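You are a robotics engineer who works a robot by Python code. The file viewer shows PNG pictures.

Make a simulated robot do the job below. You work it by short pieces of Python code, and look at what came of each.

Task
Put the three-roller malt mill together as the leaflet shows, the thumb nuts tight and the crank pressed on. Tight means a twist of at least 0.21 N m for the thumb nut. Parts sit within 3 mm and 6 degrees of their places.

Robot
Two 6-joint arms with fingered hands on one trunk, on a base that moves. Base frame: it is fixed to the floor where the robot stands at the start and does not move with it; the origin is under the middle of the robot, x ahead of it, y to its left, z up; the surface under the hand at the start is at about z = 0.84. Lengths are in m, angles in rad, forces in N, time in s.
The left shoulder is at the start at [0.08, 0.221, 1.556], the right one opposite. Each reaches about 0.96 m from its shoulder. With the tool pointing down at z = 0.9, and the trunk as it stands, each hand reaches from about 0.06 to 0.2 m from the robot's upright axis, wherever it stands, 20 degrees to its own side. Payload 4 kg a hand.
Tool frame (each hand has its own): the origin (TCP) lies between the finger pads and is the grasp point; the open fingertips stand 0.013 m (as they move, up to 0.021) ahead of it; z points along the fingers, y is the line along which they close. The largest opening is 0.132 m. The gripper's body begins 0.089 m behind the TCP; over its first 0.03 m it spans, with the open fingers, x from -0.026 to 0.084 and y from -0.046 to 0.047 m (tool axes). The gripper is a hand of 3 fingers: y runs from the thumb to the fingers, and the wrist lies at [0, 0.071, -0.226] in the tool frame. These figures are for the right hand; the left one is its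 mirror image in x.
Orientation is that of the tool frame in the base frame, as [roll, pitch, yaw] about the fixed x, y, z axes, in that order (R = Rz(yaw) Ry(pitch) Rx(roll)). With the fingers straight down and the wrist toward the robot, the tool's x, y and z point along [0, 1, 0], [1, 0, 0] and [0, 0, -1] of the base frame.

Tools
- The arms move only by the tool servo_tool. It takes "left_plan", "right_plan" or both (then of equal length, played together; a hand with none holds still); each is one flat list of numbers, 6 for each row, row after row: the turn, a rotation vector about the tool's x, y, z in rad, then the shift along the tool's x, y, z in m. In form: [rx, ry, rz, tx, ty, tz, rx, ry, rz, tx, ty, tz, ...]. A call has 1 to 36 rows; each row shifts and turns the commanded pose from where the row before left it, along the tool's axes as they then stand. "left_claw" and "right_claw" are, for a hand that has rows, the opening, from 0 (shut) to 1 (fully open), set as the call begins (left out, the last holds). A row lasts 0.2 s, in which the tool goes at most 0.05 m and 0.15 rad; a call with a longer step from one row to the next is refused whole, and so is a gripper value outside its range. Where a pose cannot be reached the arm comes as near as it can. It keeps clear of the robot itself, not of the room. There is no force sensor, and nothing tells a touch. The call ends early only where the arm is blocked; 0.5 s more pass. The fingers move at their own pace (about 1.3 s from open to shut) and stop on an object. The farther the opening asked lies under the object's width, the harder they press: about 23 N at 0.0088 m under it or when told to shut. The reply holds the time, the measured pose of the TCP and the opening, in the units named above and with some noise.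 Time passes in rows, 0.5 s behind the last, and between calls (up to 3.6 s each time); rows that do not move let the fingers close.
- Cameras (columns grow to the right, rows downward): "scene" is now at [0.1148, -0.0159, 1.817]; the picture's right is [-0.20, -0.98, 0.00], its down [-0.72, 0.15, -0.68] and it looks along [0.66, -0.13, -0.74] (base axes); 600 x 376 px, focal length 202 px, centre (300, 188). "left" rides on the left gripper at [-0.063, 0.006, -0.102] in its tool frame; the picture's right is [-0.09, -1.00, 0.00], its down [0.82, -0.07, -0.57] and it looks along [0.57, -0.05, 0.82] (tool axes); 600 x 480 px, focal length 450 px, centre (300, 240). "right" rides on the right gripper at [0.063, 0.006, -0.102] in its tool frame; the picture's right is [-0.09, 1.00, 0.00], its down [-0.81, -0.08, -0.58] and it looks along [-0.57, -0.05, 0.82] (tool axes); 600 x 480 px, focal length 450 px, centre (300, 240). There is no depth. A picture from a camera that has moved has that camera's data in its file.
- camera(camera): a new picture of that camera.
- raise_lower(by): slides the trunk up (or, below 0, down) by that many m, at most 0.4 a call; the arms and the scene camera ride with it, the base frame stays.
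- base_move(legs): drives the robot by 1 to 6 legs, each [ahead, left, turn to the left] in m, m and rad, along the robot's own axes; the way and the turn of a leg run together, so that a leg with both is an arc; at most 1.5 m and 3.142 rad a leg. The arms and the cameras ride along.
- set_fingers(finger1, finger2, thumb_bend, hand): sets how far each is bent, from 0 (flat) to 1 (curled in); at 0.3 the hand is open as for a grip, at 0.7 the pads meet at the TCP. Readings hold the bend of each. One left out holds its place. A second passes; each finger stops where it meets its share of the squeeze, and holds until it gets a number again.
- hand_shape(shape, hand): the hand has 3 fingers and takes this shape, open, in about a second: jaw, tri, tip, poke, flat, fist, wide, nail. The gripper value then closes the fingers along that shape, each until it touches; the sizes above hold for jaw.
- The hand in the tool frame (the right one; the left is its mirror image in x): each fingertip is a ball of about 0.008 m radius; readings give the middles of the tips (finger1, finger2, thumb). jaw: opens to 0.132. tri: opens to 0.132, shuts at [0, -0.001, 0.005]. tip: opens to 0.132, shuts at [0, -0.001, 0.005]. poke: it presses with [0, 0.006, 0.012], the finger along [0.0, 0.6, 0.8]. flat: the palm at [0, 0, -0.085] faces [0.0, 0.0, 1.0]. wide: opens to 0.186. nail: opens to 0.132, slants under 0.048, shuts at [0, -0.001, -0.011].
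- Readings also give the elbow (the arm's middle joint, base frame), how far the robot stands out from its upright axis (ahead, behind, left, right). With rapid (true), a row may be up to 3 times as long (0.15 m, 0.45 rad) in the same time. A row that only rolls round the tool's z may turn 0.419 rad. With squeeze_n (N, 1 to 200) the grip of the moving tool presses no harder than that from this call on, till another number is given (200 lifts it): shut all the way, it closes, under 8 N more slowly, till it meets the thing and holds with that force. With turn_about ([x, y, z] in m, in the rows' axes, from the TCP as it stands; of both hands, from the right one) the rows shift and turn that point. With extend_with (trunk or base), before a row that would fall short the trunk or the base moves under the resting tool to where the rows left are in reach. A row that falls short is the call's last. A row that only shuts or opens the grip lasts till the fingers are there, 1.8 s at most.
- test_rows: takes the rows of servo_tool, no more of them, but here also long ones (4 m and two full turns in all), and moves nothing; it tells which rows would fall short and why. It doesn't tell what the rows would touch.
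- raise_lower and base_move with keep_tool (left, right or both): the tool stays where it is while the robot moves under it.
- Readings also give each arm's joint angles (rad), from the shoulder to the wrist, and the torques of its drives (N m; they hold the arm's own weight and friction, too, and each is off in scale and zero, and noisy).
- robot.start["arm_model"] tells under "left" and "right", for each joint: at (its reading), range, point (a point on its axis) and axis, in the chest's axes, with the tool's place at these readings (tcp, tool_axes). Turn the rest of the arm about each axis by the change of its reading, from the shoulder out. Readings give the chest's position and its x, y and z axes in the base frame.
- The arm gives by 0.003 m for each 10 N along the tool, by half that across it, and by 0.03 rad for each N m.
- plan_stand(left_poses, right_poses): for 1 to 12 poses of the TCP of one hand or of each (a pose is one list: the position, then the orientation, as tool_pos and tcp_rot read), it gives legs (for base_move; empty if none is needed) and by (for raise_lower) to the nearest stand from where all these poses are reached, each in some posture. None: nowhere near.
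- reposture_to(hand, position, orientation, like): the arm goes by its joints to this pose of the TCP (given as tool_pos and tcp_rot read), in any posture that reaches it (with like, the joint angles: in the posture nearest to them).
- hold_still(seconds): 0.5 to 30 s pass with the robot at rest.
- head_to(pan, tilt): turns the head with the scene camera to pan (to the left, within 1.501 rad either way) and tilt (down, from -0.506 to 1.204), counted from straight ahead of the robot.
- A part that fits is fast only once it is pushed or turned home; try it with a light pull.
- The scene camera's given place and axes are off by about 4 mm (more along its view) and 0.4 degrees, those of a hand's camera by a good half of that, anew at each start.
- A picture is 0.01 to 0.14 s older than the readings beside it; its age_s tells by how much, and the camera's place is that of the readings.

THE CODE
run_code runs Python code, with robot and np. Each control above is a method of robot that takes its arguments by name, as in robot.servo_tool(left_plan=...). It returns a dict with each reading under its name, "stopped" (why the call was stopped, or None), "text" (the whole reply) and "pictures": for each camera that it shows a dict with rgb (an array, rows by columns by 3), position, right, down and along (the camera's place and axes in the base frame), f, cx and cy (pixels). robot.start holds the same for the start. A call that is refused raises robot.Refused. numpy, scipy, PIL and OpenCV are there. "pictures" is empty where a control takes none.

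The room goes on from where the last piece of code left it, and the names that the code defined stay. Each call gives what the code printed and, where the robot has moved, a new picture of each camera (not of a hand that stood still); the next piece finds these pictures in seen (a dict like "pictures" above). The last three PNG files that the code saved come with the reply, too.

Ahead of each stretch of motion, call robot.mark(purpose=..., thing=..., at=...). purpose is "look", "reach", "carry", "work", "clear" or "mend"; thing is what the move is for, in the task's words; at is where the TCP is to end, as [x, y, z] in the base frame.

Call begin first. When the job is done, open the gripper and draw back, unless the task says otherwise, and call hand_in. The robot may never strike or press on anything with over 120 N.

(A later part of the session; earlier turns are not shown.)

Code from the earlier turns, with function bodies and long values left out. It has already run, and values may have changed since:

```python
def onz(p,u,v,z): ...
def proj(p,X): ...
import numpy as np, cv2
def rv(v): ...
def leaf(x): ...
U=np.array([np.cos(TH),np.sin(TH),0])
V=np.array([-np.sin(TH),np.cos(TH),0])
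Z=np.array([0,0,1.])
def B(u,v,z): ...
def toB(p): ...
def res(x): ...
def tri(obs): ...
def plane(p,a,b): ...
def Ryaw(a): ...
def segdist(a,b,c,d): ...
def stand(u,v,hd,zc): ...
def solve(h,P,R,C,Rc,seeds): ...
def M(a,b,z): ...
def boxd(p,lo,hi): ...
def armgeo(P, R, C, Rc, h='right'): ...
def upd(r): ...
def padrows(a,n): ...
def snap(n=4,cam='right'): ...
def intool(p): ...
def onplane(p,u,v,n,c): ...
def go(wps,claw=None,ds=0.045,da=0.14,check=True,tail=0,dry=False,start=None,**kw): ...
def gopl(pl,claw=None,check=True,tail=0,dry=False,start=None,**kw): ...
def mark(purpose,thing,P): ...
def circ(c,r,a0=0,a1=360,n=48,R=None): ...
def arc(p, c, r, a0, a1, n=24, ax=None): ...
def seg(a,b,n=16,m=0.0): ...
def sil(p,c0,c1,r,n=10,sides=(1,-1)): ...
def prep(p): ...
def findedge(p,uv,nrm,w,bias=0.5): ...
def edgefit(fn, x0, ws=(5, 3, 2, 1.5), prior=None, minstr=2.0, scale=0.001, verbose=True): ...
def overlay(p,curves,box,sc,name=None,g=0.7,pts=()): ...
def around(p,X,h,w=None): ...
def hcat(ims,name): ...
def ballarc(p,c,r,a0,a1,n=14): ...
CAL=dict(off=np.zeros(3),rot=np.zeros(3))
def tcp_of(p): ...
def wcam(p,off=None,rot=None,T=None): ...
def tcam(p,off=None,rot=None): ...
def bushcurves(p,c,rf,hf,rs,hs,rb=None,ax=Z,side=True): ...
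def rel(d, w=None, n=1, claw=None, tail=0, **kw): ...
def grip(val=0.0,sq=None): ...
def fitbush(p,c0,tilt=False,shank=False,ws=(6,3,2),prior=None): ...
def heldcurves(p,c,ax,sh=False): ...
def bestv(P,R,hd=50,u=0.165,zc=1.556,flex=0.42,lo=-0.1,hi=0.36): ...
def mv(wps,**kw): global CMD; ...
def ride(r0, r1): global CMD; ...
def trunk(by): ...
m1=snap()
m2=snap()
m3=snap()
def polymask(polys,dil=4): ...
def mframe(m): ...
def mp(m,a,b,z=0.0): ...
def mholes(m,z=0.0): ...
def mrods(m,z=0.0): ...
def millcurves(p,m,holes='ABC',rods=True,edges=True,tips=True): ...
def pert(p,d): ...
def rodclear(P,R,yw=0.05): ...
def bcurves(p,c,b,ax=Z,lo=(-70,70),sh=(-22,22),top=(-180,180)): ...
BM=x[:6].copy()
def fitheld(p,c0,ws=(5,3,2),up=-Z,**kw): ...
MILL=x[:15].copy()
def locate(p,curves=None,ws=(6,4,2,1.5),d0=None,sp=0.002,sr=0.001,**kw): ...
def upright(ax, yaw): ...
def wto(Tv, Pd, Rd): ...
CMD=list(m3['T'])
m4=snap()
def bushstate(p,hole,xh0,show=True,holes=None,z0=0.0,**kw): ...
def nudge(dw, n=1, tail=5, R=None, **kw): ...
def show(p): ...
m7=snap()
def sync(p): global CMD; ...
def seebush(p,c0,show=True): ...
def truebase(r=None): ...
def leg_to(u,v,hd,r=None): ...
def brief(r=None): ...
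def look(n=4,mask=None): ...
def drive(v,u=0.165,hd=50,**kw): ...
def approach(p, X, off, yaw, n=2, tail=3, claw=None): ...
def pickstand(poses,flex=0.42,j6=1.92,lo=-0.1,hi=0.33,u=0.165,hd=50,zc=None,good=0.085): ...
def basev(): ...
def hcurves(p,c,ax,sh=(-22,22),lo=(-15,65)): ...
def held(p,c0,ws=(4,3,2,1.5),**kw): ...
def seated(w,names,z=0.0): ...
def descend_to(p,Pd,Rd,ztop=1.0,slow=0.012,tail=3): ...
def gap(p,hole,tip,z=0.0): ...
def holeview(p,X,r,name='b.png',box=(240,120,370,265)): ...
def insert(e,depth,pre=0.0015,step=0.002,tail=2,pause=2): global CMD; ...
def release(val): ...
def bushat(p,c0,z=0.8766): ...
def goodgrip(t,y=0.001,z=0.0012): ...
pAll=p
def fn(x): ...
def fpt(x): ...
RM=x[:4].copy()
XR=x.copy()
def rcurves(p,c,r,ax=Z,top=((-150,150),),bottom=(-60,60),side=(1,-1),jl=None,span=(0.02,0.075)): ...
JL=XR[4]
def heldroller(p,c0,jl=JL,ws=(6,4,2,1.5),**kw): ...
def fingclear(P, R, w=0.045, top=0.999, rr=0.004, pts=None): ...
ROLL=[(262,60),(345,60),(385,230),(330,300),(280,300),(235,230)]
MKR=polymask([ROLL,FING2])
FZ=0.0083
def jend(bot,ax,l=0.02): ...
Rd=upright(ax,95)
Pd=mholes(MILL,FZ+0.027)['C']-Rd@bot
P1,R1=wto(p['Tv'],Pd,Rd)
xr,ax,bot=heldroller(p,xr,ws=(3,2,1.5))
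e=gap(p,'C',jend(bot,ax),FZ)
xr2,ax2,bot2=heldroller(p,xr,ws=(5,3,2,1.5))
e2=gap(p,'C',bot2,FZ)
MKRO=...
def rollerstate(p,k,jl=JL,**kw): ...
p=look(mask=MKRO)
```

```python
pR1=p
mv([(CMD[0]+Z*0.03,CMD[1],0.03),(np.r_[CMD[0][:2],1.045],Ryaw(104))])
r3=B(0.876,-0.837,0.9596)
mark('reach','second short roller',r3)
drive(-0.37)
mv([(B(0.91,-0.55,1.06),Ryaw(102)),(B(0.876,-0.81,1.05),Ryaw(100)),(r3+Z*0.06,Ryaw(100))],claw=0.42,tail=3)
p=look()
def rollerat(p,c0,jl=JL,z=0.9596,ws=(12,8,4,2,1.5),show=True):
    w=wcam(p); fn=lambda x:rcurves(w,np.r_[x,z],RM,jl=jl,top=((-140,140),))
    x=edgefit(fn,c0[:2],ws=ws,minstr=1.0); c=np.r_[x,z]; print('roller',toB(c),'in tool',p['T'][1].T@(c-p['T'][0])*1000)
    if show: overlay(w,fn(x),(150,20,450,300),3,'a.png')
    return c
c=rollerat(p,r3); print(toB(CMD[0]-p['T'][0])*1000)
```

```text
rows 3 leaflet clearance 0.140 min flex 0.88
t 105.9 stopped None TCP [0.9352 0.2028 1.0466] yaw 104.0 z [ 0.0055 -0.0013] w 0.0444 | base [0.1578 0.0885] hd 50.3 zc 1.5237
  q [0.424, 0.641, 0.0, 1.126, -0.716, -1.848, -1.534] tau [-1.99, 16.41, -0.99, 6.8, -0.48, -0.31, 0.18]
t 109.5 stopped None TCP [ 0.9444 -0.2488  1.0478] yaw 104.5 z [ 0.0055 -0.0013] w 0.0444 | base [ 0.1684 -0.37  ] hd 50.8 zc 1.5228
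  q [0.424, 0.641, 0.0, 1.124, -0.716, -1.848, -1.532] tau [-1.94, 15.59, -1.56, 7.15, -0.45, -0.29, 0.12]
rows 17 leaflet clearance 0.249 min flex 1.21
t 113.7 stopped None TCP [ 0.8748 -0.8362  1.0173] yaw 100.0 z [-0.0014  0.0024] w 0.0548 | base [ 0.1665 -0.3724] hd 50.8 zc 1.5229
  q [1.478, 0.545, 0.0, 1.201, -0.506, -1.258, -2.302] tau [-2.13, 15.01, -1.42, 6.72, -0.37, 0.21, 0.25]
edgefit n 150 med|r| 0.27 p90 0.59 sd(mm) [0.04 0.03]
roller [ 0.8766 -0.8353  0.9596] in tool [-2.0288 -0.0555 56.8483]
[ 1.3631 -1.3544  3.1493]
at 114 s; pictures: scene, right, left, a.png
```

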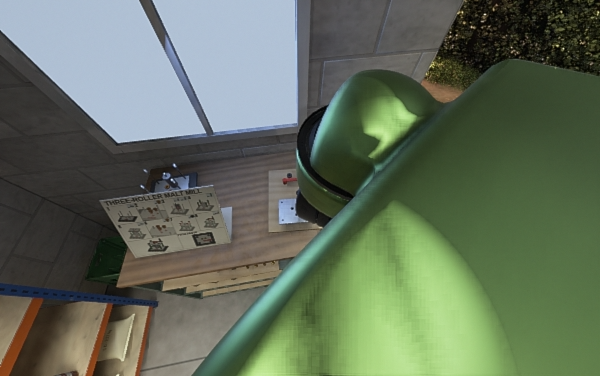

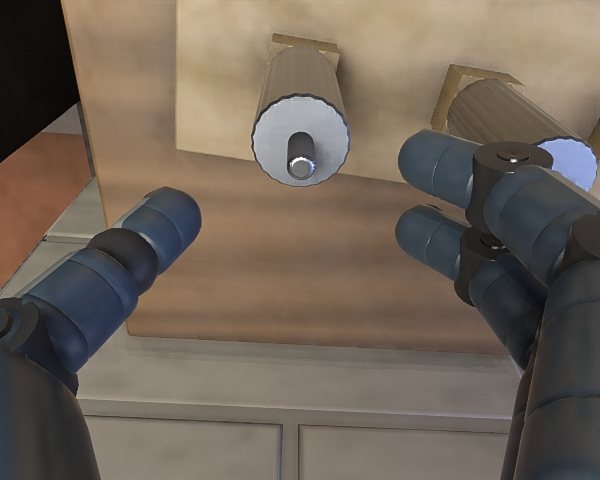

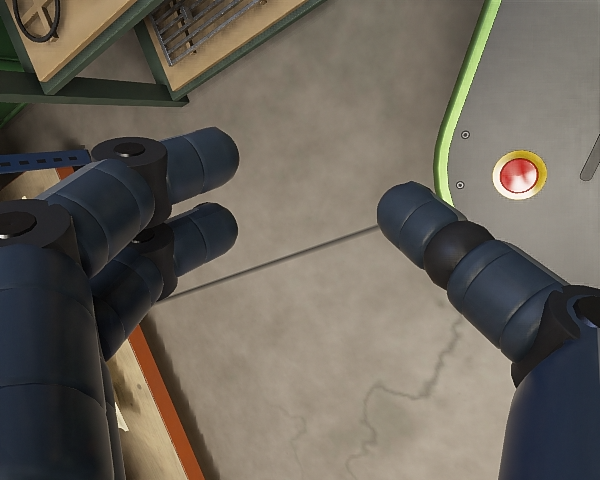

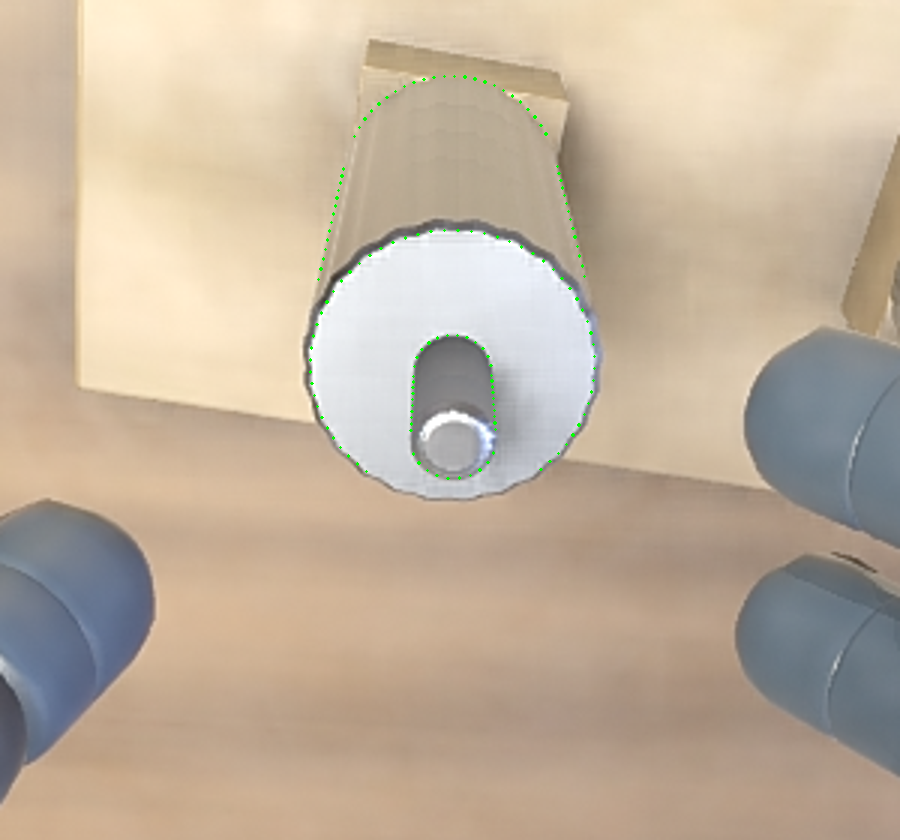

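```python
approach(p,c,[0,0.0012,-0.0025],100)
p=look(); xr,ax,bot=heldroller(p,[0,0.001,-0.0025],ws=(12,8,4,2,1.5))
if abs(xr[0])<0.002 and abs(xr[1]-0.001)<0.003 and -0.007<xr[2]<0.0005:
    grip(0.0,200)
    p=look(); xr,ax,bot=heldroller(p,xr,ws=(10,6,3,2,1.5))
H=mholes(MILL,FZ)['B']
v0=pickstand([(H+Z*0.076,Ryaw(165)),(np.r_[H[:2],1.12],Ryaw(165))],flex=0.5)
```

```text
rows 5 leaflet clearance 0.530 min flex 1.02
t 114.7 stopped None TCP [ 0.8768 -0.8383  0.958 ] yaw 100.0 z [-0.0014  0.0024] w 0.0548 | base [ 0.1664 -0.3725] hd 50.8 zc 1.5229
  q [1.48, 0.562, 0.0, 1.0, -0.543, -1.101, -2.204] tau [-1.74, 15.33, -1.54, 7.3, -0.33, 0.2, 0.26]
edgefit n 128 med|r| 0.26 p90 0.74 sd(mm) [0.09 0.03 0.17 0.12 0.07]
roller top mm [ 1.024   2.8984 -2.1148] tilt deg [0.2109 0.0939] bottom [ 0.7295  2.7673 77.8846]
t 116.3 stopped None TCP [ 0.8787 -0.8374  0.9574] yaw 100.1 z [-0.0049  0.0048] w 0.0315 | base [ 0.167  -0.3728] hd 50.8 zc 1.5228
  q [1.48, 0.562, 0.0, 1.0, -0.541, -1.101, -2.204] tau [-1.37, 16.61, -1.02, 7.96, -0.38, 0.15, 0.12]
  tips [[0.0115, 0.025, 0.0045], [-0.0123, 0.0248, 0.005], [0.0, -0.0208, 0.0036]] [0.6, 0.6, 0.62]
edgefit n 128 med|r| 0.27 p90 0.60 sd(mm) [0.1  0.02 0.16 0.13 0.07]
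roller top mm [ 0.8727  3.1557 -3.0936] tilt deg [0.1608 0.5354] bottom [ 0.6482  2.4082 76.9026]
stand [-0.035  0.501  0.118  1.379]
at 116 s; pictures: scene, right
```

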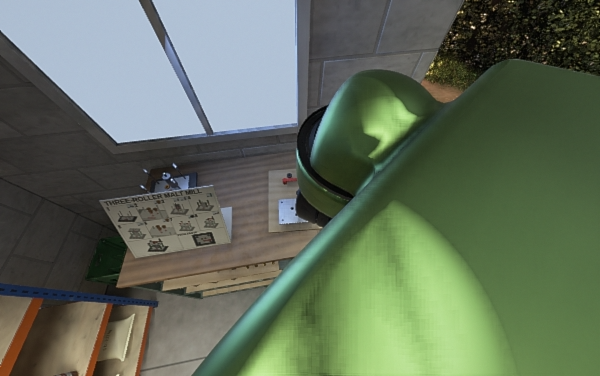

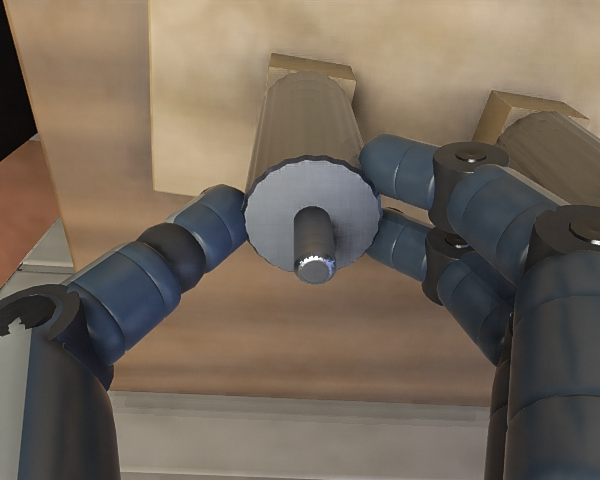

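```python
v0=-0.02; mark('carry','second short roller',H+Z*0.076)
P,R=CMD; hb=toB(H)
mv([(P+Z*0.03,R,0.01),(P+Z*0.11+U*0.01,R),(B(0.915,-0.78,1.125),Ryaw(104)),(B(0.93,-0.5,1.13),Ryaw(128)),(B(hb[0],hb[1]-(v0-basev()),1.125),Ryaw(165))])
p=drive(v0); p['mask']=MKR
xr,ax,bot=heldroller(p,xr); locate(p,holes='')
overlay(pert(p,p['d']),p['cv'],(0,0,600,400),2,'a.png')
```

```text
rows 23 leaflet clearance 0.229 min flex 1.06
t 122.3 stopped None TCP [ 0.9328 -0.1117  1.1213] yaw 165.1 z [ 0.0047 -0.0002] w 0.0309 | base [ 0.1689 -0.3688] hd 50.8 zc 1.5239
  q [0.244, 0.658, 0.0, 1.316, -0.532, -1.499, -2.33] tau [-1.48, 19.84, -1.42, 8.88, -0.62, 0.53, 0.18]
t 125.1 stopped None TCP [0.9299 0.2311 1.1207] yaw 164.6 z [ 0.0035 -0.001 ] w 0.0309 | base [ 0.1643 -0.0225] hd 50.4 zc 1.5234
  q [0.244, 0.658, 0.0, 1.316, -0.532, -1.501, -2.328] tau [-1.12, 19.41, -1.32, 9.08, -0.64, 0.41, 0.15]
edgefit n 128 med|r| 0.35 p90 0.88 sd(mm) [0.11 0.03 0.18 0.12 0.08]
roller top mm [ 0.6891  3.0438 -2.8702] tilt deg [-0.0745  1.4327] bottom [ 0.793   1.044  77.1048]
edgefit n 70 med|r| 0.04 p90 0.34 sd(mm) [0.42 0.78 0.48 0.92 0.55 0.66]
locate d(mm,bench) [-1.5613  0.072  -0.4978] rot [-0.0007  0.0021 -0.0001]
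at 125 s; pictures: scene, right, left, a.png
```

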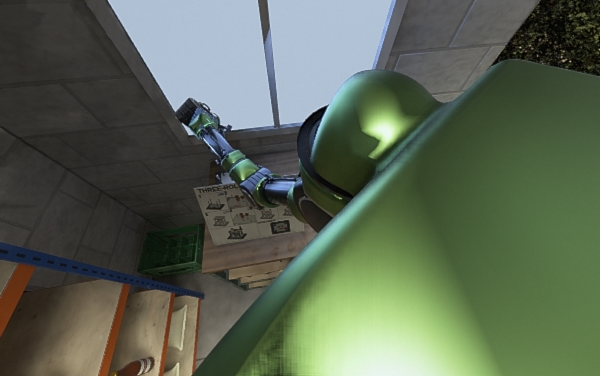

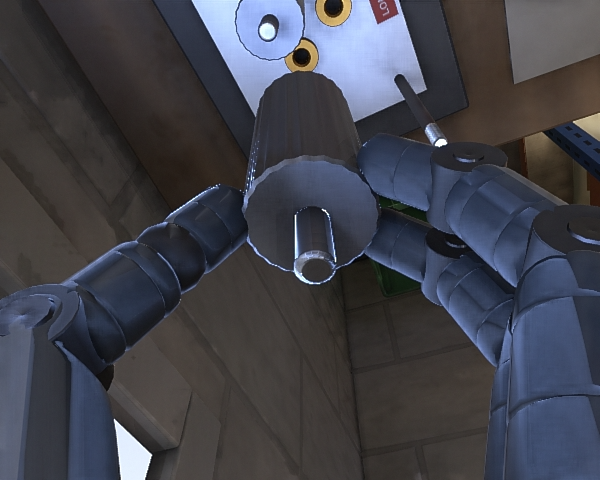

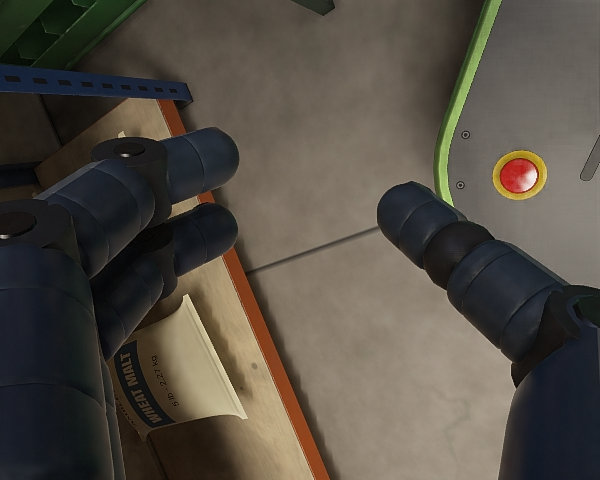

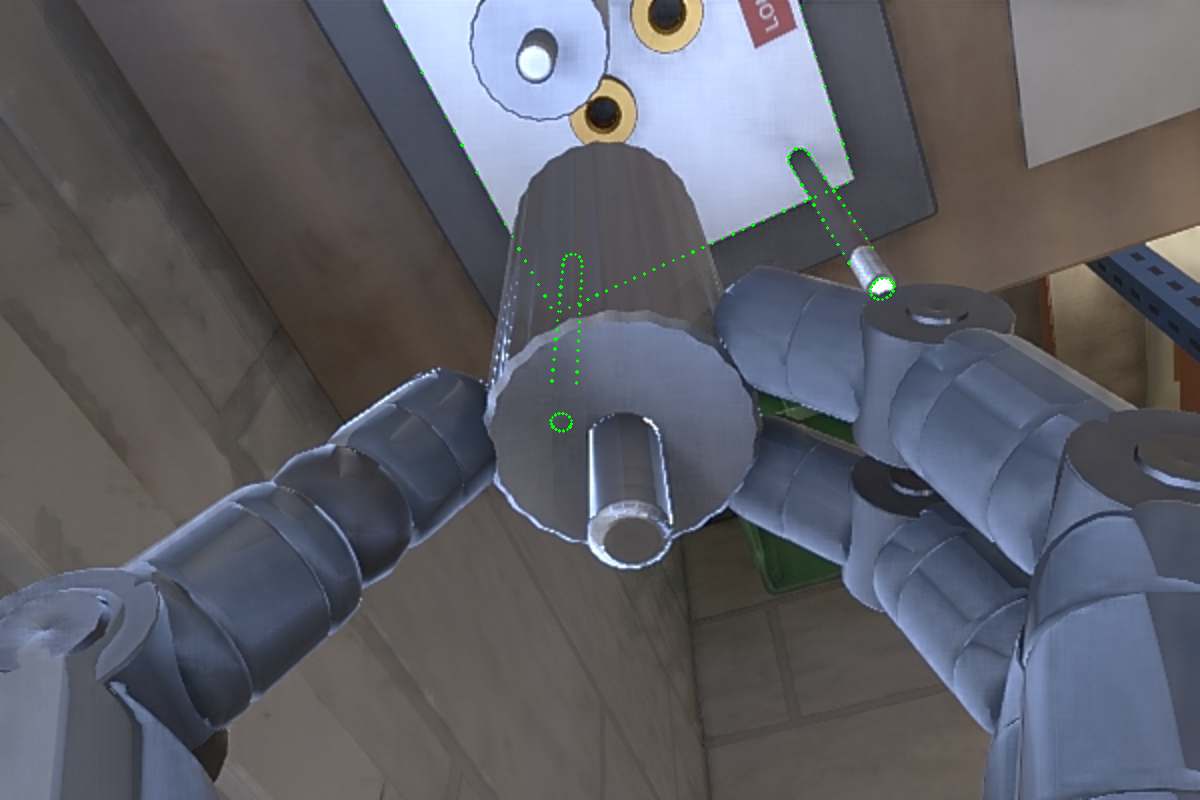

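```python
def rollermask(w,names,jl=None):
    m=np.zeros((480,600),np.uint8)
    for k in names:
        c=mholes(MILL,FZ)[k]
        for z0,z1,rr in ((0,0.08,0.0205),(0.08,0.08+(0.053 if k=='A' else 0.022),0.0065)):
            pts=np.vstack([circ(c+Z*z0,rr)[0],circ(c+Z*z1,rr)[0]]); d=(pts-w['position'])@w['along']
            if d.min()>0.01: cv2.fillConvexPoly(m,cv2.convexHull(np.clip(proj(w,pts),-3000,3000).astype(np.int32)),1)
    return cv2.dilate(m,np.ones((7,7),np.uint8))==0
Rd=upright(ax,165); Pd=mholes(MILL,FZ+0.027)['B']-Rd@bot+mframe(MILL)[1][:,1]*0.004
P1,R1=wto(p['Tv'],Pd,Rd)
mv([(np.r_[P1[:2],1.075],R1),(P1+Z*0.02,R1,0.03),(P1,R1,0.01)],tail=3)
p=look(); p['mask']=MKR&rollermask(wcam(p),'C')
xr2,ax2,bot2=heldroller(p,xr,ws=(3,2,1.5),bottom=(-75,-20),side=(-1,),top=((-38,70),(110,155),(-100,-80)))
locate(p,lambda w:millcurves(w,MILL,holes='')+seated(w,'A')); show(p)
e=gap(p,'B',jend(bot,ax),FZ); print('axis',toB(p['Tv'][1]@ax))
overlay(pert(p,p['d']),p['cv'],(0,0,600,400),2,'a.png'); overlay(tcam(p),p['hcv'],(170,0,440,310),4,'b.png')
```

```text
rows 10 leaflet clearance 0.135 min flex 0.86
t 127.2 stopped None TCP [0.9344 0.2461 0.9874] yaw 165.1 z [-0.0203  0.0116] w 0.0315 | base [ 0.1643 -0.0217] hd 50.4 zc 1.5233
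  q [0.239, 0.67, 0.0, 0.906, -0.557, -1.173, -2.124] tau [-1.92, 19.71, -1.35, 9.26, -0.64, 0.25, 0.2]
edgefit n 113 med|r| 0.26 p90 0.73 sd(mm) [0.1  0.03 0.17 0.14 0.09]
roller top mm [-0.0011  2.2429 -1.6719] tilt deg [-1.1583  0.7808] bottom [ 1.6157  1.1531 78.3043]
edgefit n 69 med|r| 0.12 p90 0.78 sd(mm) [0.29 0.32 0.16 1.05 0.84 0.42]
locate d(mm,bench) [-0.9183  1.5327  1.1024] rot [-0.0211  0.0059 -0.0082]
cmd [0.9362 0.2463 0.9876] read [0.9344 0.2453 0.987 ] seen [0.9334 0.2468 0.9881] cmd-seen mm [ 2.8081 -0.495  -0.5616]
hole - end, bench mm [ 1.9136 -2.7077 -8.0834]
axis [0.0034 0.0177 0.9998]
at 127 s; pictures: scene, right, a.png, b.png
```

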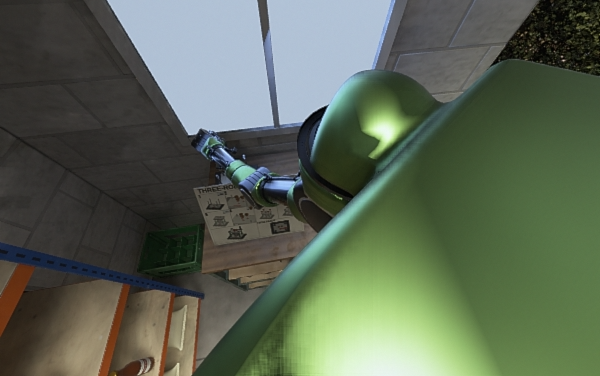

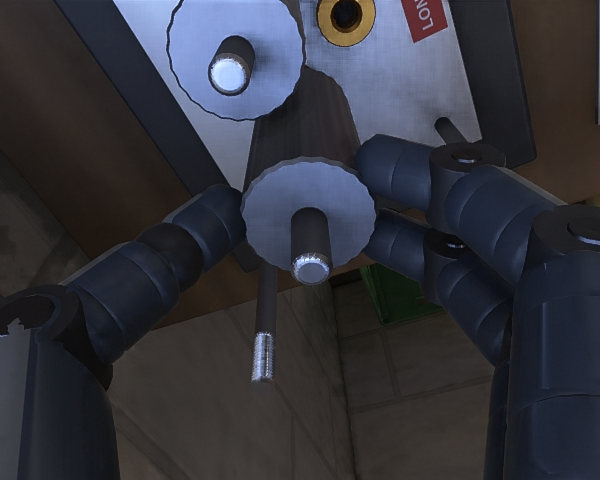

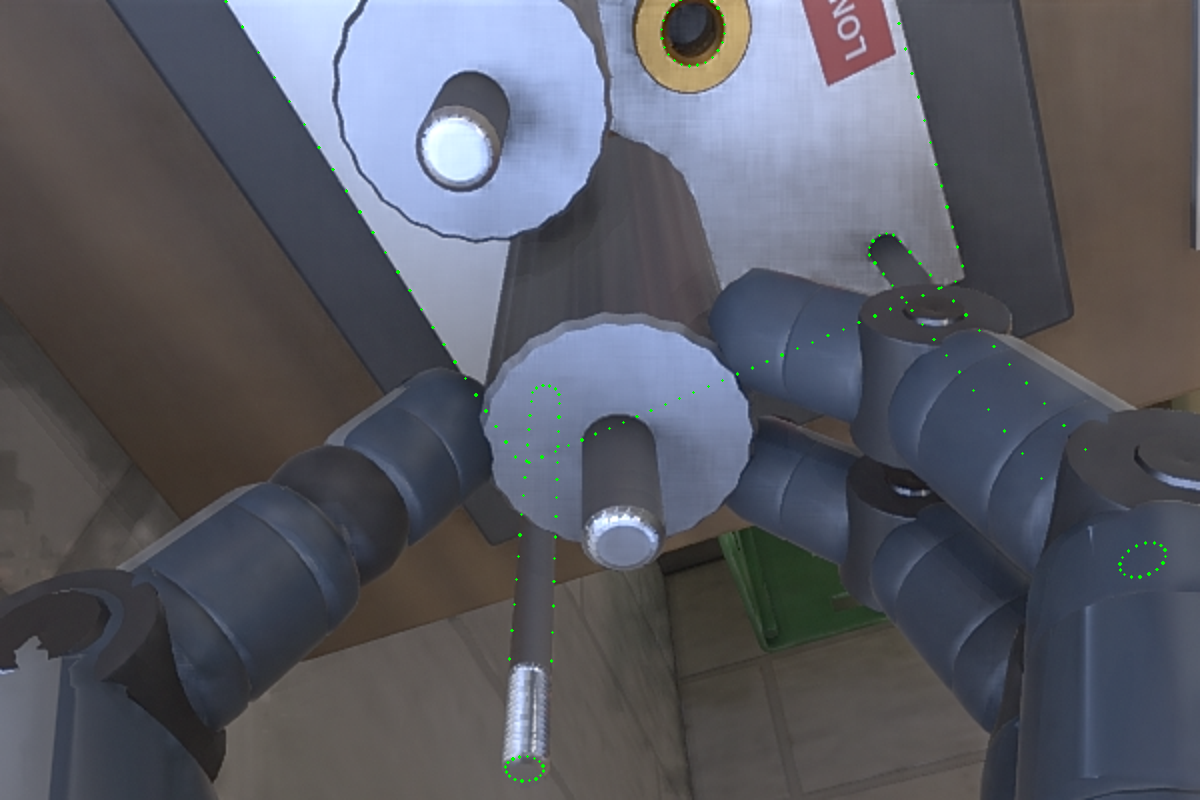

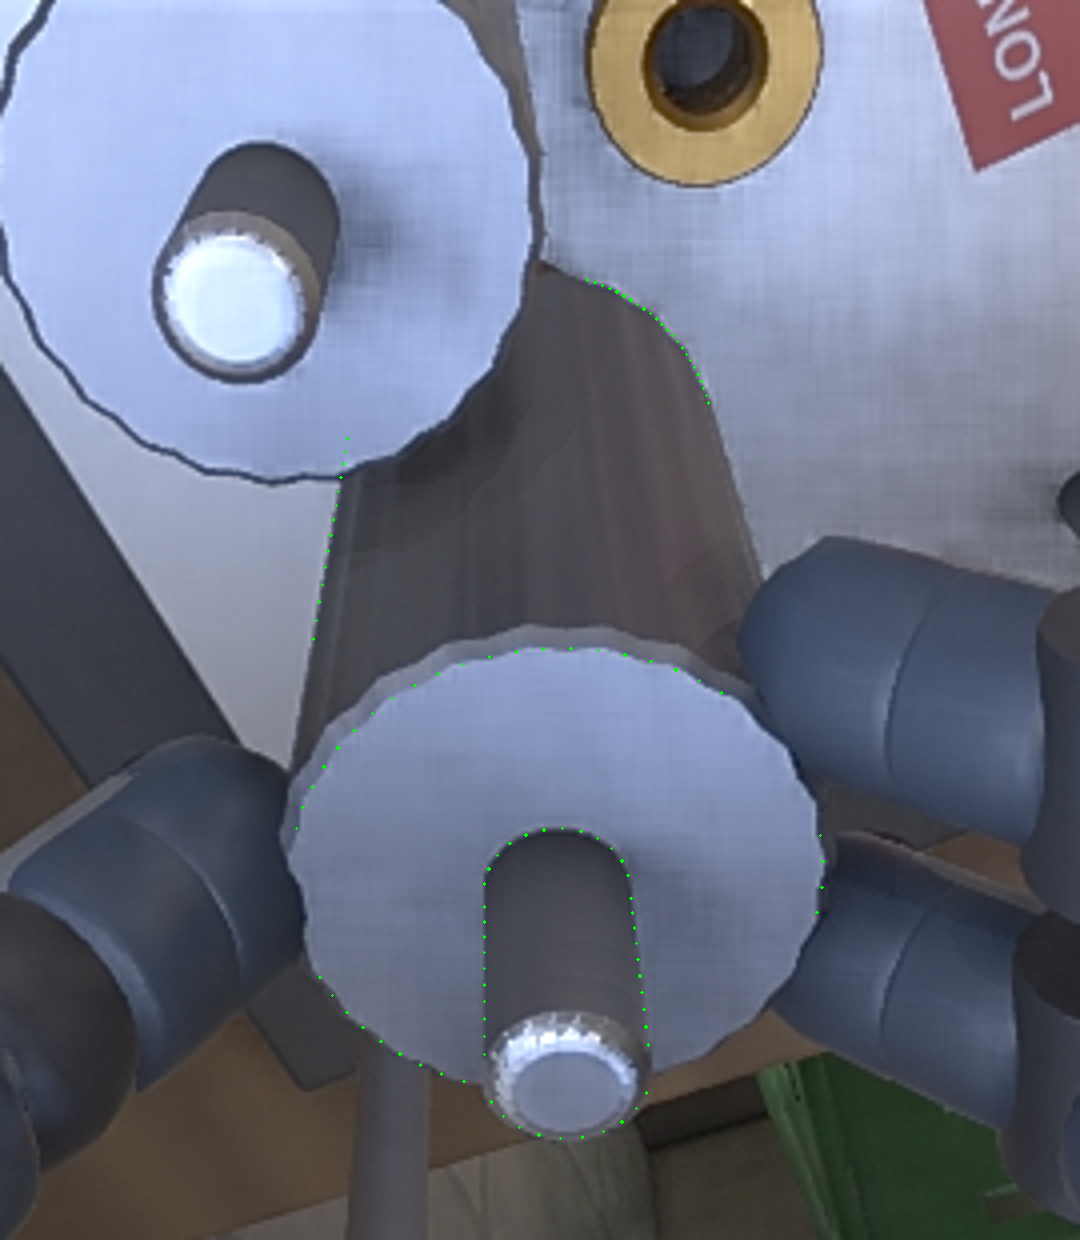

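```python
pR2=p
w=pert(pAll,pAll['d']); O,Rm=mframe(MILL)
lab=[Rm.T@(onz(w,u,v,MILL[3])-O) for u,v in [(256,29.5),(239.5,92),(437,96.5)]]; print(lab)
w=pert(m2,np.zeros(6)); print('dark',[Rm.T@(onz(w,u,v,z)-O) for u,v,z in [(82.5,98,0.855),(82.5,98,0.86),(82.5,98,0.85)]])
def extra(p,m,e,label=True):
    o=[]
    if label:
        c=[mp(m,a,b) for a,b in((e[0],e[2]),(e[1],e[2]),(e[1],-e[2]),(e[0],-e[2]))]
        for i in range(4): o.append((p,seg(c[i],c[(i+1)%4],12,0.1)))
    return o
pics=[m1,m2,m3,m4,m7,pAll,pR1,pR2]; hs=['ABC','ABC','ABC','AC','AC','','','']
def fn(x):
    o=[]
    for k,p in enumerate(pics):
        P,R=p['T']; d=x[24+6*k:30+6*k]
        w=wcam(p,off=CAL['off']+x[18:21],rot=CAL['rot']+x[21:24]*3,T=(P+d[:3],rv(d[3:6]*3)@R))
        o+=millcurves(w,x[:15],holes=hs[k],rods=k<7,tips=k<7)+extra(w,x[:15],x[15:18])
        for nm in ('','','','','B','AB','AB','A')[k]: o.append((w,arc(w,mholes(x[:15],FZ)[nm],BM[1],0,360,24)))
    return o
x0=np.r_[MILL,lab[0][0],lab[1][0],0.025,np.zeros(6),np.concatenate([p.get('d',np.zeros(6))*(k<7) for k,p in enumerate(pics)])]
x0[17]=(abs(lab[0][1])+abs(lab[2][1]))/2
x=edgefit(fn,x0,ws=(5,3,2,1.5),prior=lambda x:np.r_[x[24:]/0.0006*0.5,(x[10:12]-[0.048,0.068])/0.0001,x[18:21]/0.0008*0.5,x[21:24]/0.001*0.5],verbose=False)
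print(x[:15]-MILL,x[15:18],'off',x[18:21],'rot',x[21:24]*3); print(x[24:].reshape(-1,6)*[1000,1000,1000,3000,3000,3000]); XG=x.copy()
cv=fn(x); ws_=[c[0] for c in cv if c[0]['rgb'] is pR2['rgb']][0]; overlay(ws_,cv,(0,0,600,400),2,'a.png')
ws_=[c[0] for c in cv if c[0]['rgb'] is pAll['rgb']][0]; overlay(ws_,cv,(0,0,600,480),2,'b.png')
```

```text
[array([-0.0618, -0.0251,  0.    ]), array([-0.0459, -0.0249,  0.    ]), array([-0.0621,  0.0248,  0.    ])]
dark [array([ 0.0939, -0.12  , -0.0197]), array([ 0.0916, -0.1182, -0.0147]), array([ 0.0961, -0.1217, -0.0247])]
[ 0.0007  0.0014  0.0001  0.0002 -0.     -0.0001  0.0001  0.      0.0001  0.0001 -0.     -0.      0.0001 -0.0001 -0.    ] [-0.0619 -0.046   0.0249] off [-0.0014  0.0011  0.0001] rot [-0.0007  0.0005 -0.001 ]
[[-0.1255 -0.1139  0.4674  0.2176  0.1026  0.5612]
 [ 0.1226 -0.71    0.4225  0.0964  0.0829  0.9172]
 [ 0.0669 -0.051  -0.8465 -0.0584 -0.8948  0.537 ]
 [-0.1968  0.4011  0.2867  0.105   0.2881 -0.0098]
 [ 0.343   0.1808 -0.2836  0.6207  0.7641 -0.3723]
 [ 0.0473  0.6591 -0.44    0.4569 -2.2631 -0.3671]
 [ 0.2088 -0.3655 -0.0982  0.9285  4.307  -0.5082]
 [-0.7185 -0.015   0.1993 -1.446  -5.2956 -0.4744]]
at 127 s; pictures: a.png, b.png
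```

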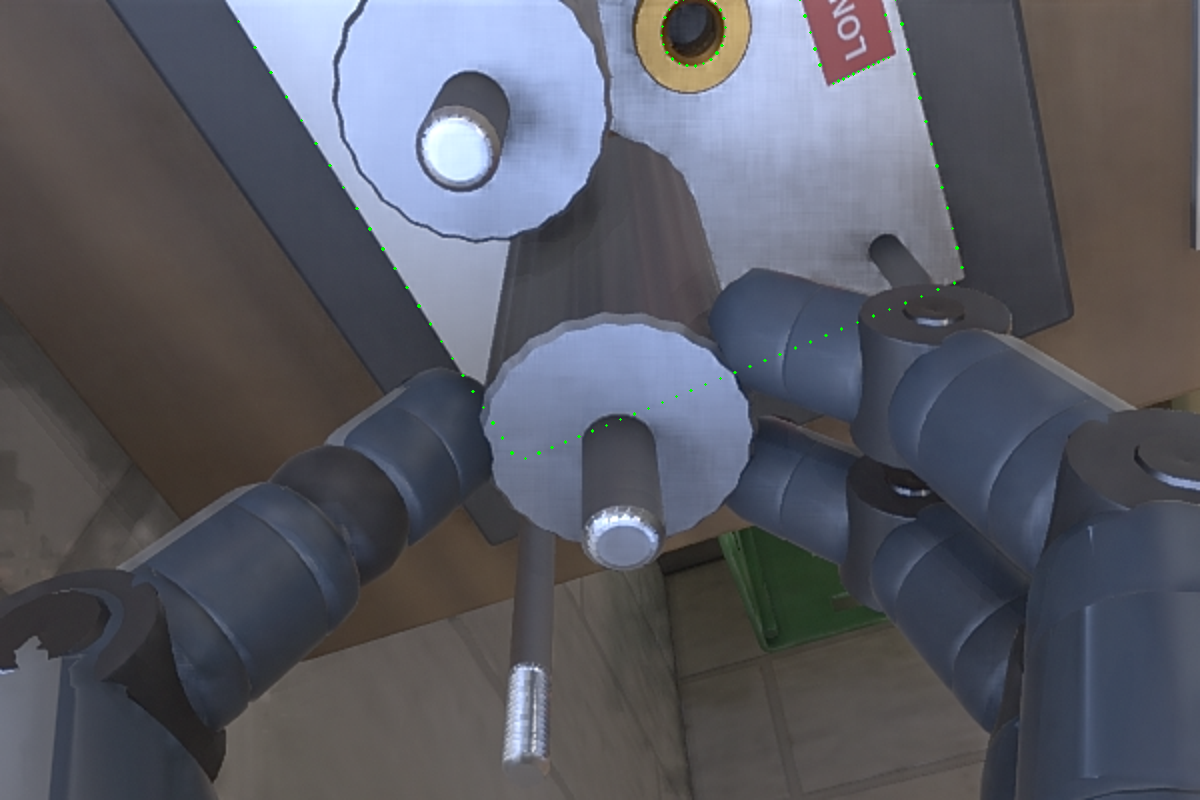

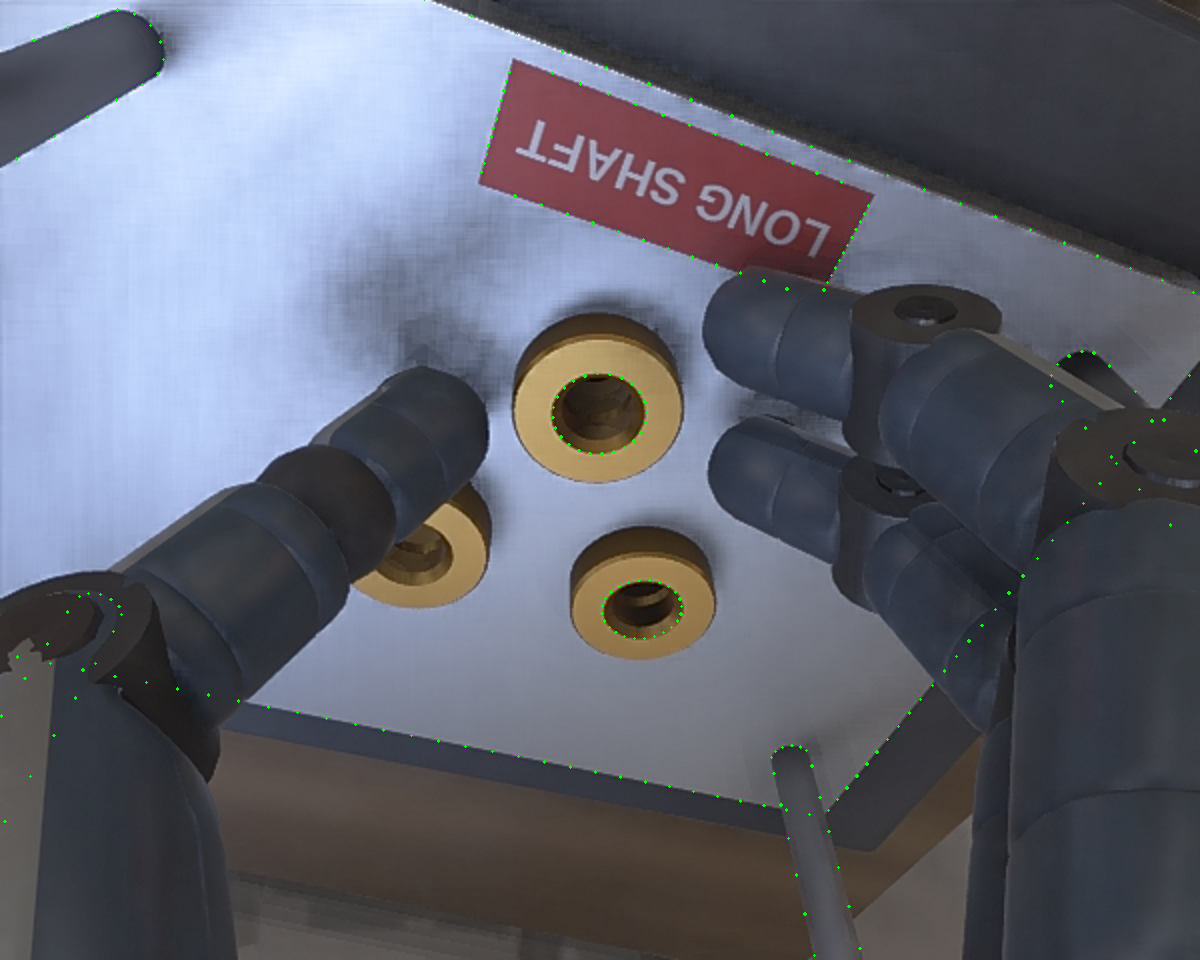

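```python
LAB=XG[15:18].copy()
p=pR2
locate(p,lambda w:millcurves(w,MILL,holes='',rods=False,tips=False)+extra(w,MILL,LAB)+seated(w,'A'),sr=0.0007); show(p)
Pv,Rv=p['Tv']
w=pert(p,p['d']); w.pop('mask')
cC=mholes(MILL,FZ+0.08)['C']
xC=edgefit(lambda x:rcurves(w,x,RM,jl=JL,top=((70,290),),bottom=None,side=None),cC,ws=(8,4,2,1.5)); print('roller C top rel. place',toB(xC-cC)*1000)
xr2,ax2,bot2=heldroller(p,xr2,ws=(3,2,1.5),bottom=(-75,-15),side=(1,-1),span=(0.025,0.055))
e=gap(p,'B',jend(bot2,ax2),FZ); print('axis',toB(Rv@ax2),'top',toB(Pv+Rv@xr2[:3]-mholes(MILL)['B'])*1000)
e_old=gap(p,'B',jend(bot,ax),FZ)
```

```text
edgefit n 63 med|r| 0.07 p90 0.33 sd(mm) [0.44 0.26 0.17 0.8  1.24 0.47]
locate d(mm,bench) [-2.6727 -0.2018  0.0683] rot [ 0.0011 -0.0086 -0.0012]
cmd [0.9362 0.2463 0.9876] read [0.9344 0.2453 0.987 ] seen [0.9317 0.2451 0.9871] cmd-seen mm [4.5626 1.2394 0.4725]
edgefit n 85 med|r| 0.26 p90 0.60 sd(mm) [0.07 0.04 0.24]
roller C top rel. place [-0.5373  0.6702 -1.0103]
edgefit n 128 med|r| 0.26 p90 0.68 sd(mm) [0.09 0.02 0.16 0.14 0.08]
roller top mm [ 0.0952  2.2626 -1.835 ] tilt deg [-1.1172  0.756 ] bottom [ 1.6548  1.2073 78.1428]
hole - end, bench mm [ 2.963  -2.0344 -5.9556]
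axis [0.0048 0.0101 0.9999] top [ -2.4796   3.0433 114.2493]
hole - end, bench mm [ 2.248  -3.103  -6.9985]
at 127 s; pictures: none, as the robot has not moved
```

```python
def loc2(p,seat='',rods=False,sr=0.0007,**kw):
    return locate(p,lambda w:millcurves(w,MILL,holes='',rods=rods,tips=rods)+extra(w,MILL,LAB)+seated(w,seat),sr=sr,**kw)
e=np.array([0.0027,-0.0023,-0.006])
insert(e,0.008,pre=0.005,step=0.004,pause=2,tail=2)
p=look(); p['mask']=MKR&rollermask(wcam(p),'C'); loc2(p,'A'); show(p)
xr3,ax3,bot3=heldroller(p,xr2,ws=(4,3,2,1.5),bottom=(-75,-25),side=(1,),span=(0.025,0.07))
e2=gap(p,'B',bot3,FZ)
overlay(tcam(p),p['hcv'],(170,0,440,310),3,'b.png')
if e2[2]>-0.0145 and np.linalg.norm(xr3[:3]-xr2[:3])<0.002:
    insert(np.array([0,0,e2[2]]),0.0015,pre=0.006,step=0.003,pause=0,tail=2)
    p=look(); p['mask']=MKR&rollermask(wcam(p),'C'); loc2(p,'A'); show(p)
    rollerstate(p,'B',bottom=(-75,-35),side=(1,),span=(0.025,0.07))
```

```text
t 129.1 stopped None TCP [0.9374 0.2423 0.9735] yaw 165.1 z [-0.0203  0.0116] w 0.0315 | base [ 0.1643 -0.0217] hd 50.4 zc 1.5233
  q [0.246, 0.682, 0.0, 0.845, -0.565, -1.127, -2.101] tau [-1.97, 20.18, -1.3, 9.0, -0.69, 0.29, 0.24]
edgefit n 71 med|r| 0.06 p90 0.47 sd(mm) [0.34 0.2  0.14 0.69 1.07 0.4 ]
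locate d(mm,bench) [-2.7298  0.3567  0.4156] rot [ 0.0017 -0.0091 -0.0004]
cmd [0.9389 0.244  0.9736] read [0.938  0.2421 0.9736] seen [0.9353 0.2424 0.9741] cmd-seen mm [ 3.6924  1.5902 -0.4802]
edgefit n 114 med|r| 0.31 p90 0.84 sd(mm) [0.11 0.03 0.19 0.18 0.12]
roller top mm [-0.1408  2.164  -1.3468] tilt deg [-0.7801  0.3988] bottom [ 0.9484  1.6072 78.6439]
hole - end, bench mm [ -0.5758  -0.4856 -12.416 ]
t 130.4 stopped None TCP [0.9384 0.2426 0.9617] yaw 165.1 z [-0.0203  0.0116] w 0.0315 | base [ 0.164  -0.0218] hd 50.4 zc 1.5233
  q [0.246, 0.698, 0.0, 0.778, -0.579, -1.084, -2.07] tau [-1.12, 20.04, -1.8, 8.25, -0.69, 0.4, 0.25]
edgefit n 69 med|r| 0.08 p90 0.49 sd(mm) [0.28 0.17 0.14 0.67 1.   0.36]
locate d(mm,bench) [-2.9847  0.6836 -0.6357] rot [ 0.0017 -0.0092 -0.    ]
cmd [0.9389 0.244  0.9597] read [0.9387 0.2424 0.9613] seen [0.9357 0.2431 0.9607] cmd-seen mm [ 3.2551  0.9409 -1.0181]
edgefit n 114 med|r| 0.36 p90 1.21 sd(mm) [0.11 0.03 0.19 0.21 0.13]
roller top mm [ 2.2347  2.1953 -3.897 ] tilt deg [0.0918 0.5284] bottom [ 2.1065  1.4576 76.0995]
top rel. place mm [ 1.0628 -1.0712  1.5622] axis deg [ 0.1271 -0.704 ]
at 130 s; pictures: scene, right, b.png
```

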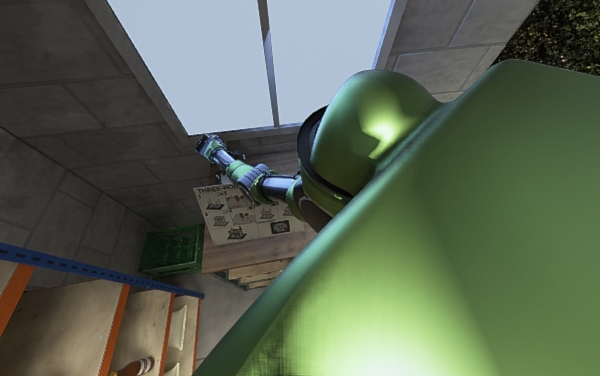

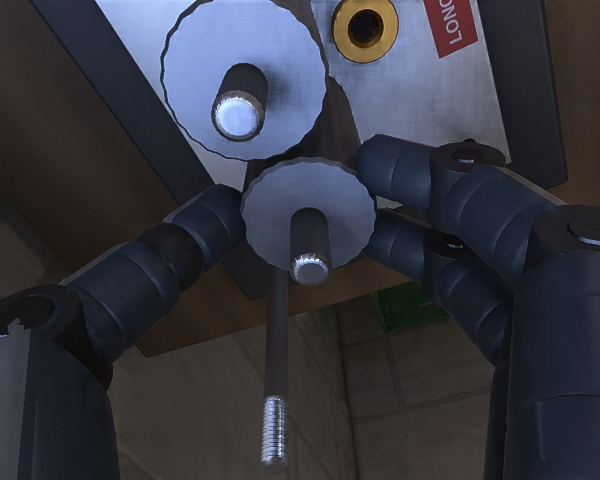

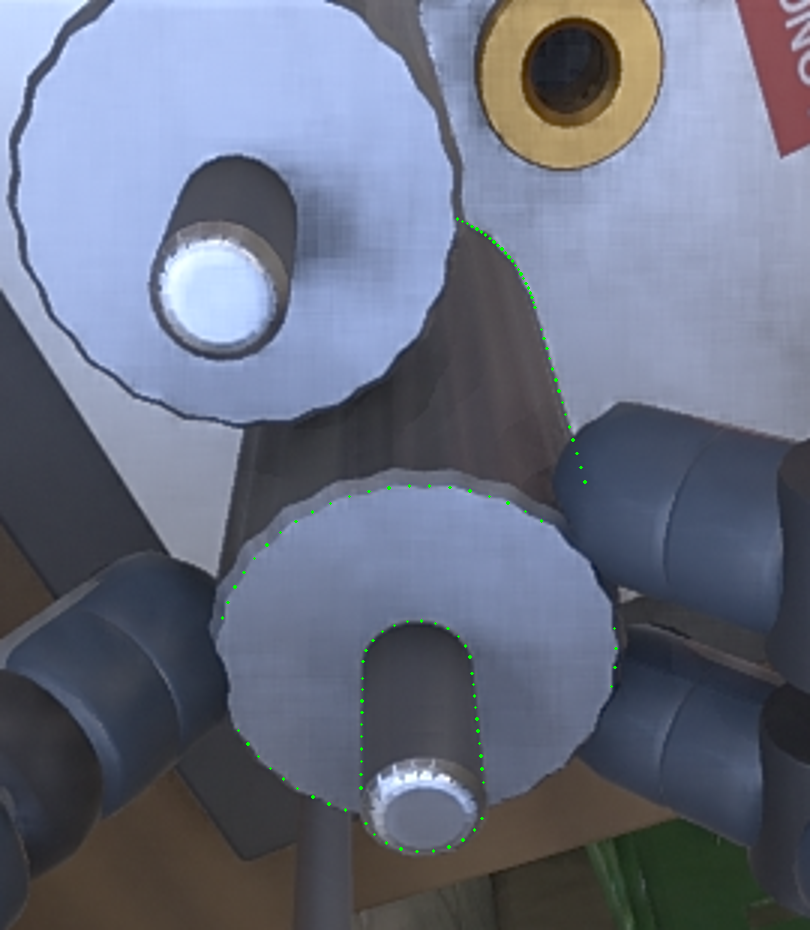

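```python
mark('clear','second short roller',CMD[0]+Z*0.08); release(0.345)
p=look(); p['mask']=MKRO&rollermask(wcam(p),'C'); loc2(p,'A'); pR3=p
w=pert(p,p['d']); w.pop('mask'); cv=[]
for k,top in (('C',((70,290),)),('B',((-150,150),))):
    c=mholes(MILL,FZ+0.08)[k]; fn=lambda x:rcurves(w,x,RM,jl=JL,top=top,bottom=None,side=None)
    x=edgefit(fn,c,ws=(6,4,2,1.5)); print(k,'top rel. place',toB(x-c)*1000); cv+=fn(x)
overlay(w,cv,(140,0,440,310),3,'b.png')
```

```text
t 131.8 stopped None TCP [0.9381 0.2429 0.9616] yaw 165.1 z [-0.0203  0.0116] w 0.0454 | base [ 0.1644 -0.0223] hd 50.4 zc 1.5237
  q [0.244, 0.703, 0.0, 0.766, -0.581, -1.08, -2.066] tau [-1.98, 16.79, -1.32, 6.58, -0.29, 0.09, 0.27]
edgefit n 67 med|r| 0.08 p90 0.57 sd(mm) [0.27 0.17 0.14 0.71 0.98 0.39]
locate d(mm,bench) [-3.0229  0.6569 -0.5878] rot [ 0.0015 -0.009  -0.0001]
edgefit n 86 med|r| 0.23 p90 0.85 sd(mm) [0.06 0.04 0.15]
C top rel. place [-0.6894  0.548  -0.7017]
edgefit n 102 med|r| 0.30 p90 0.83 sd(mm) [0.05 0.07 0.14]
B top rel. place [-0.2185  0.2756 -0.6969]
at 132 s; pictures: scene, right, b.png
```

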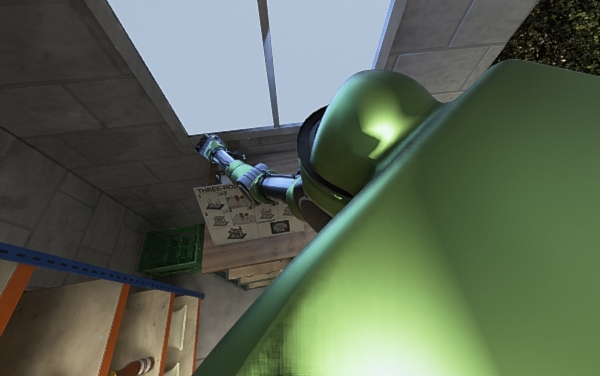

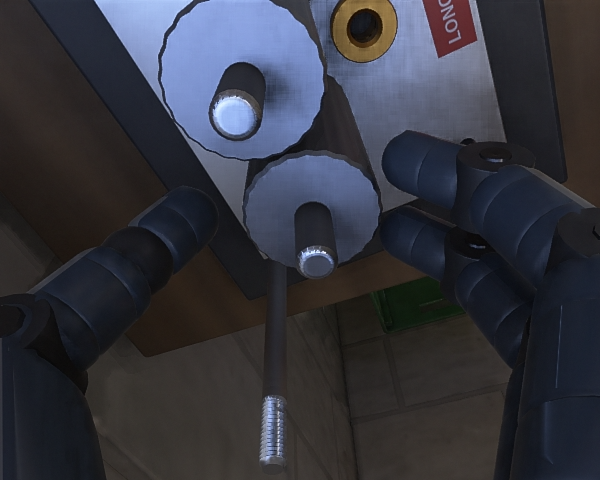

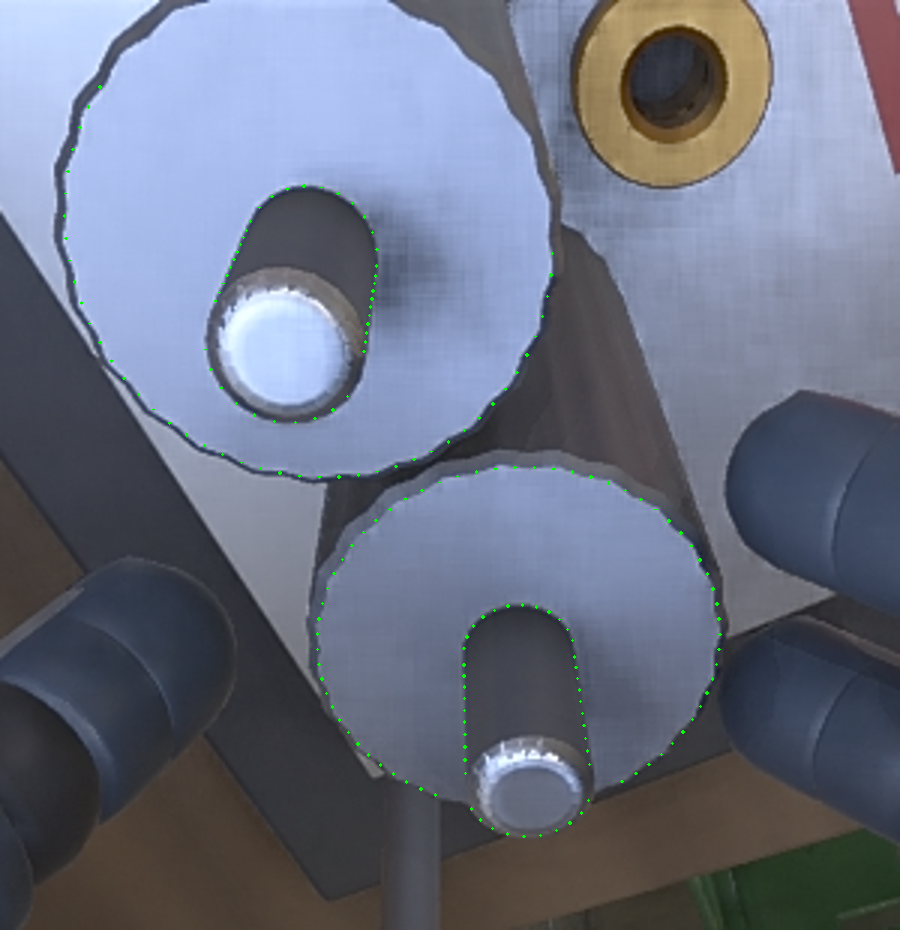

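```python
mv([(CMD[0]+Z*0.03,CMD[1],0.03),(np.r_[CMD[0][:2],1.03],Ryaw(160)),(np.r_[CMD[0][:2],1.055]-V*0.02,Ryaw(150))])
r2=B(0.8838,-0.7368,0.9596); JLL=XR[10]
mark('reach','long-shafted roller',r2)
drive(-0.27)
mv([(B(0.91,-0.35,1.06),Ryaw(125)),(B(0.884,-0.70,1.06),Ryaw(100)),(r2+Z*0.075,Ryaw(100))],claw=0.42,tail=3)
p=look(); c=rollerat(p,r2,jl=JLL); print(toB(CMD[0]-p['T'][0])*1000)
```

```text
rows 4 leaflet clearance 0.137 min flex 0.87
t 133.2 stopped None TCP [0.9372 0.2231 1.0554] yaw 149.9 z [-0.0002  0.0048] w 0.0454 | base [ 0.1644 -0.0223] hd 50.4 zc 1.5237
  q [0.248, 0.679, 0.0, 1.084, -0.63, -1.459, -2.007] tau [-1.78, 16.91, -1.13, 7.4, -0.45, -0.04, 0.18]
t 135.6 stopped None TCP [ 0.9392 -0.0247  1.0558] yaw 150.0 z [-0.002   0.0058] w 0.0454 | base [ 0.1649 -0.2716] hd 50.4 zc 1.523
  q [0.248, 0.677, 0.0, 1.086, -0.63, -1.459, -2.011] tau [-2.12, 16.81, -1.45, 6.97, -0.4, 0.12, 0.24]
rows 20 leaflet clearance 0.165 min flex 1.19
t 139.8 stopped None TCP [ 0.8815 -0.7363  1.0347] yaw 99.9 z [0.0033 0.0042] w 0.0548 | base [ 0.1648 -0.2717] hd 50.4 zc 1.523
  q [1.463, 0.572, 0.0, 1.204, -0.504, -1.29, -2.306] tau [-1.64, 14.95, -1.52, 7.35, -0.34, 0.23, 0.16]
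edgefit n 150 med|r| 0.22 p90 0.55 sd(mm) [0.04 0.03]
roller [ 0.8838 -0.7354  0.9596] in tool [-1.8292  0.0138 75.1815]
[ 1.9601 -0.8014 -0.1749]
at 140 s; pictures: scene, right, left, a.png
```

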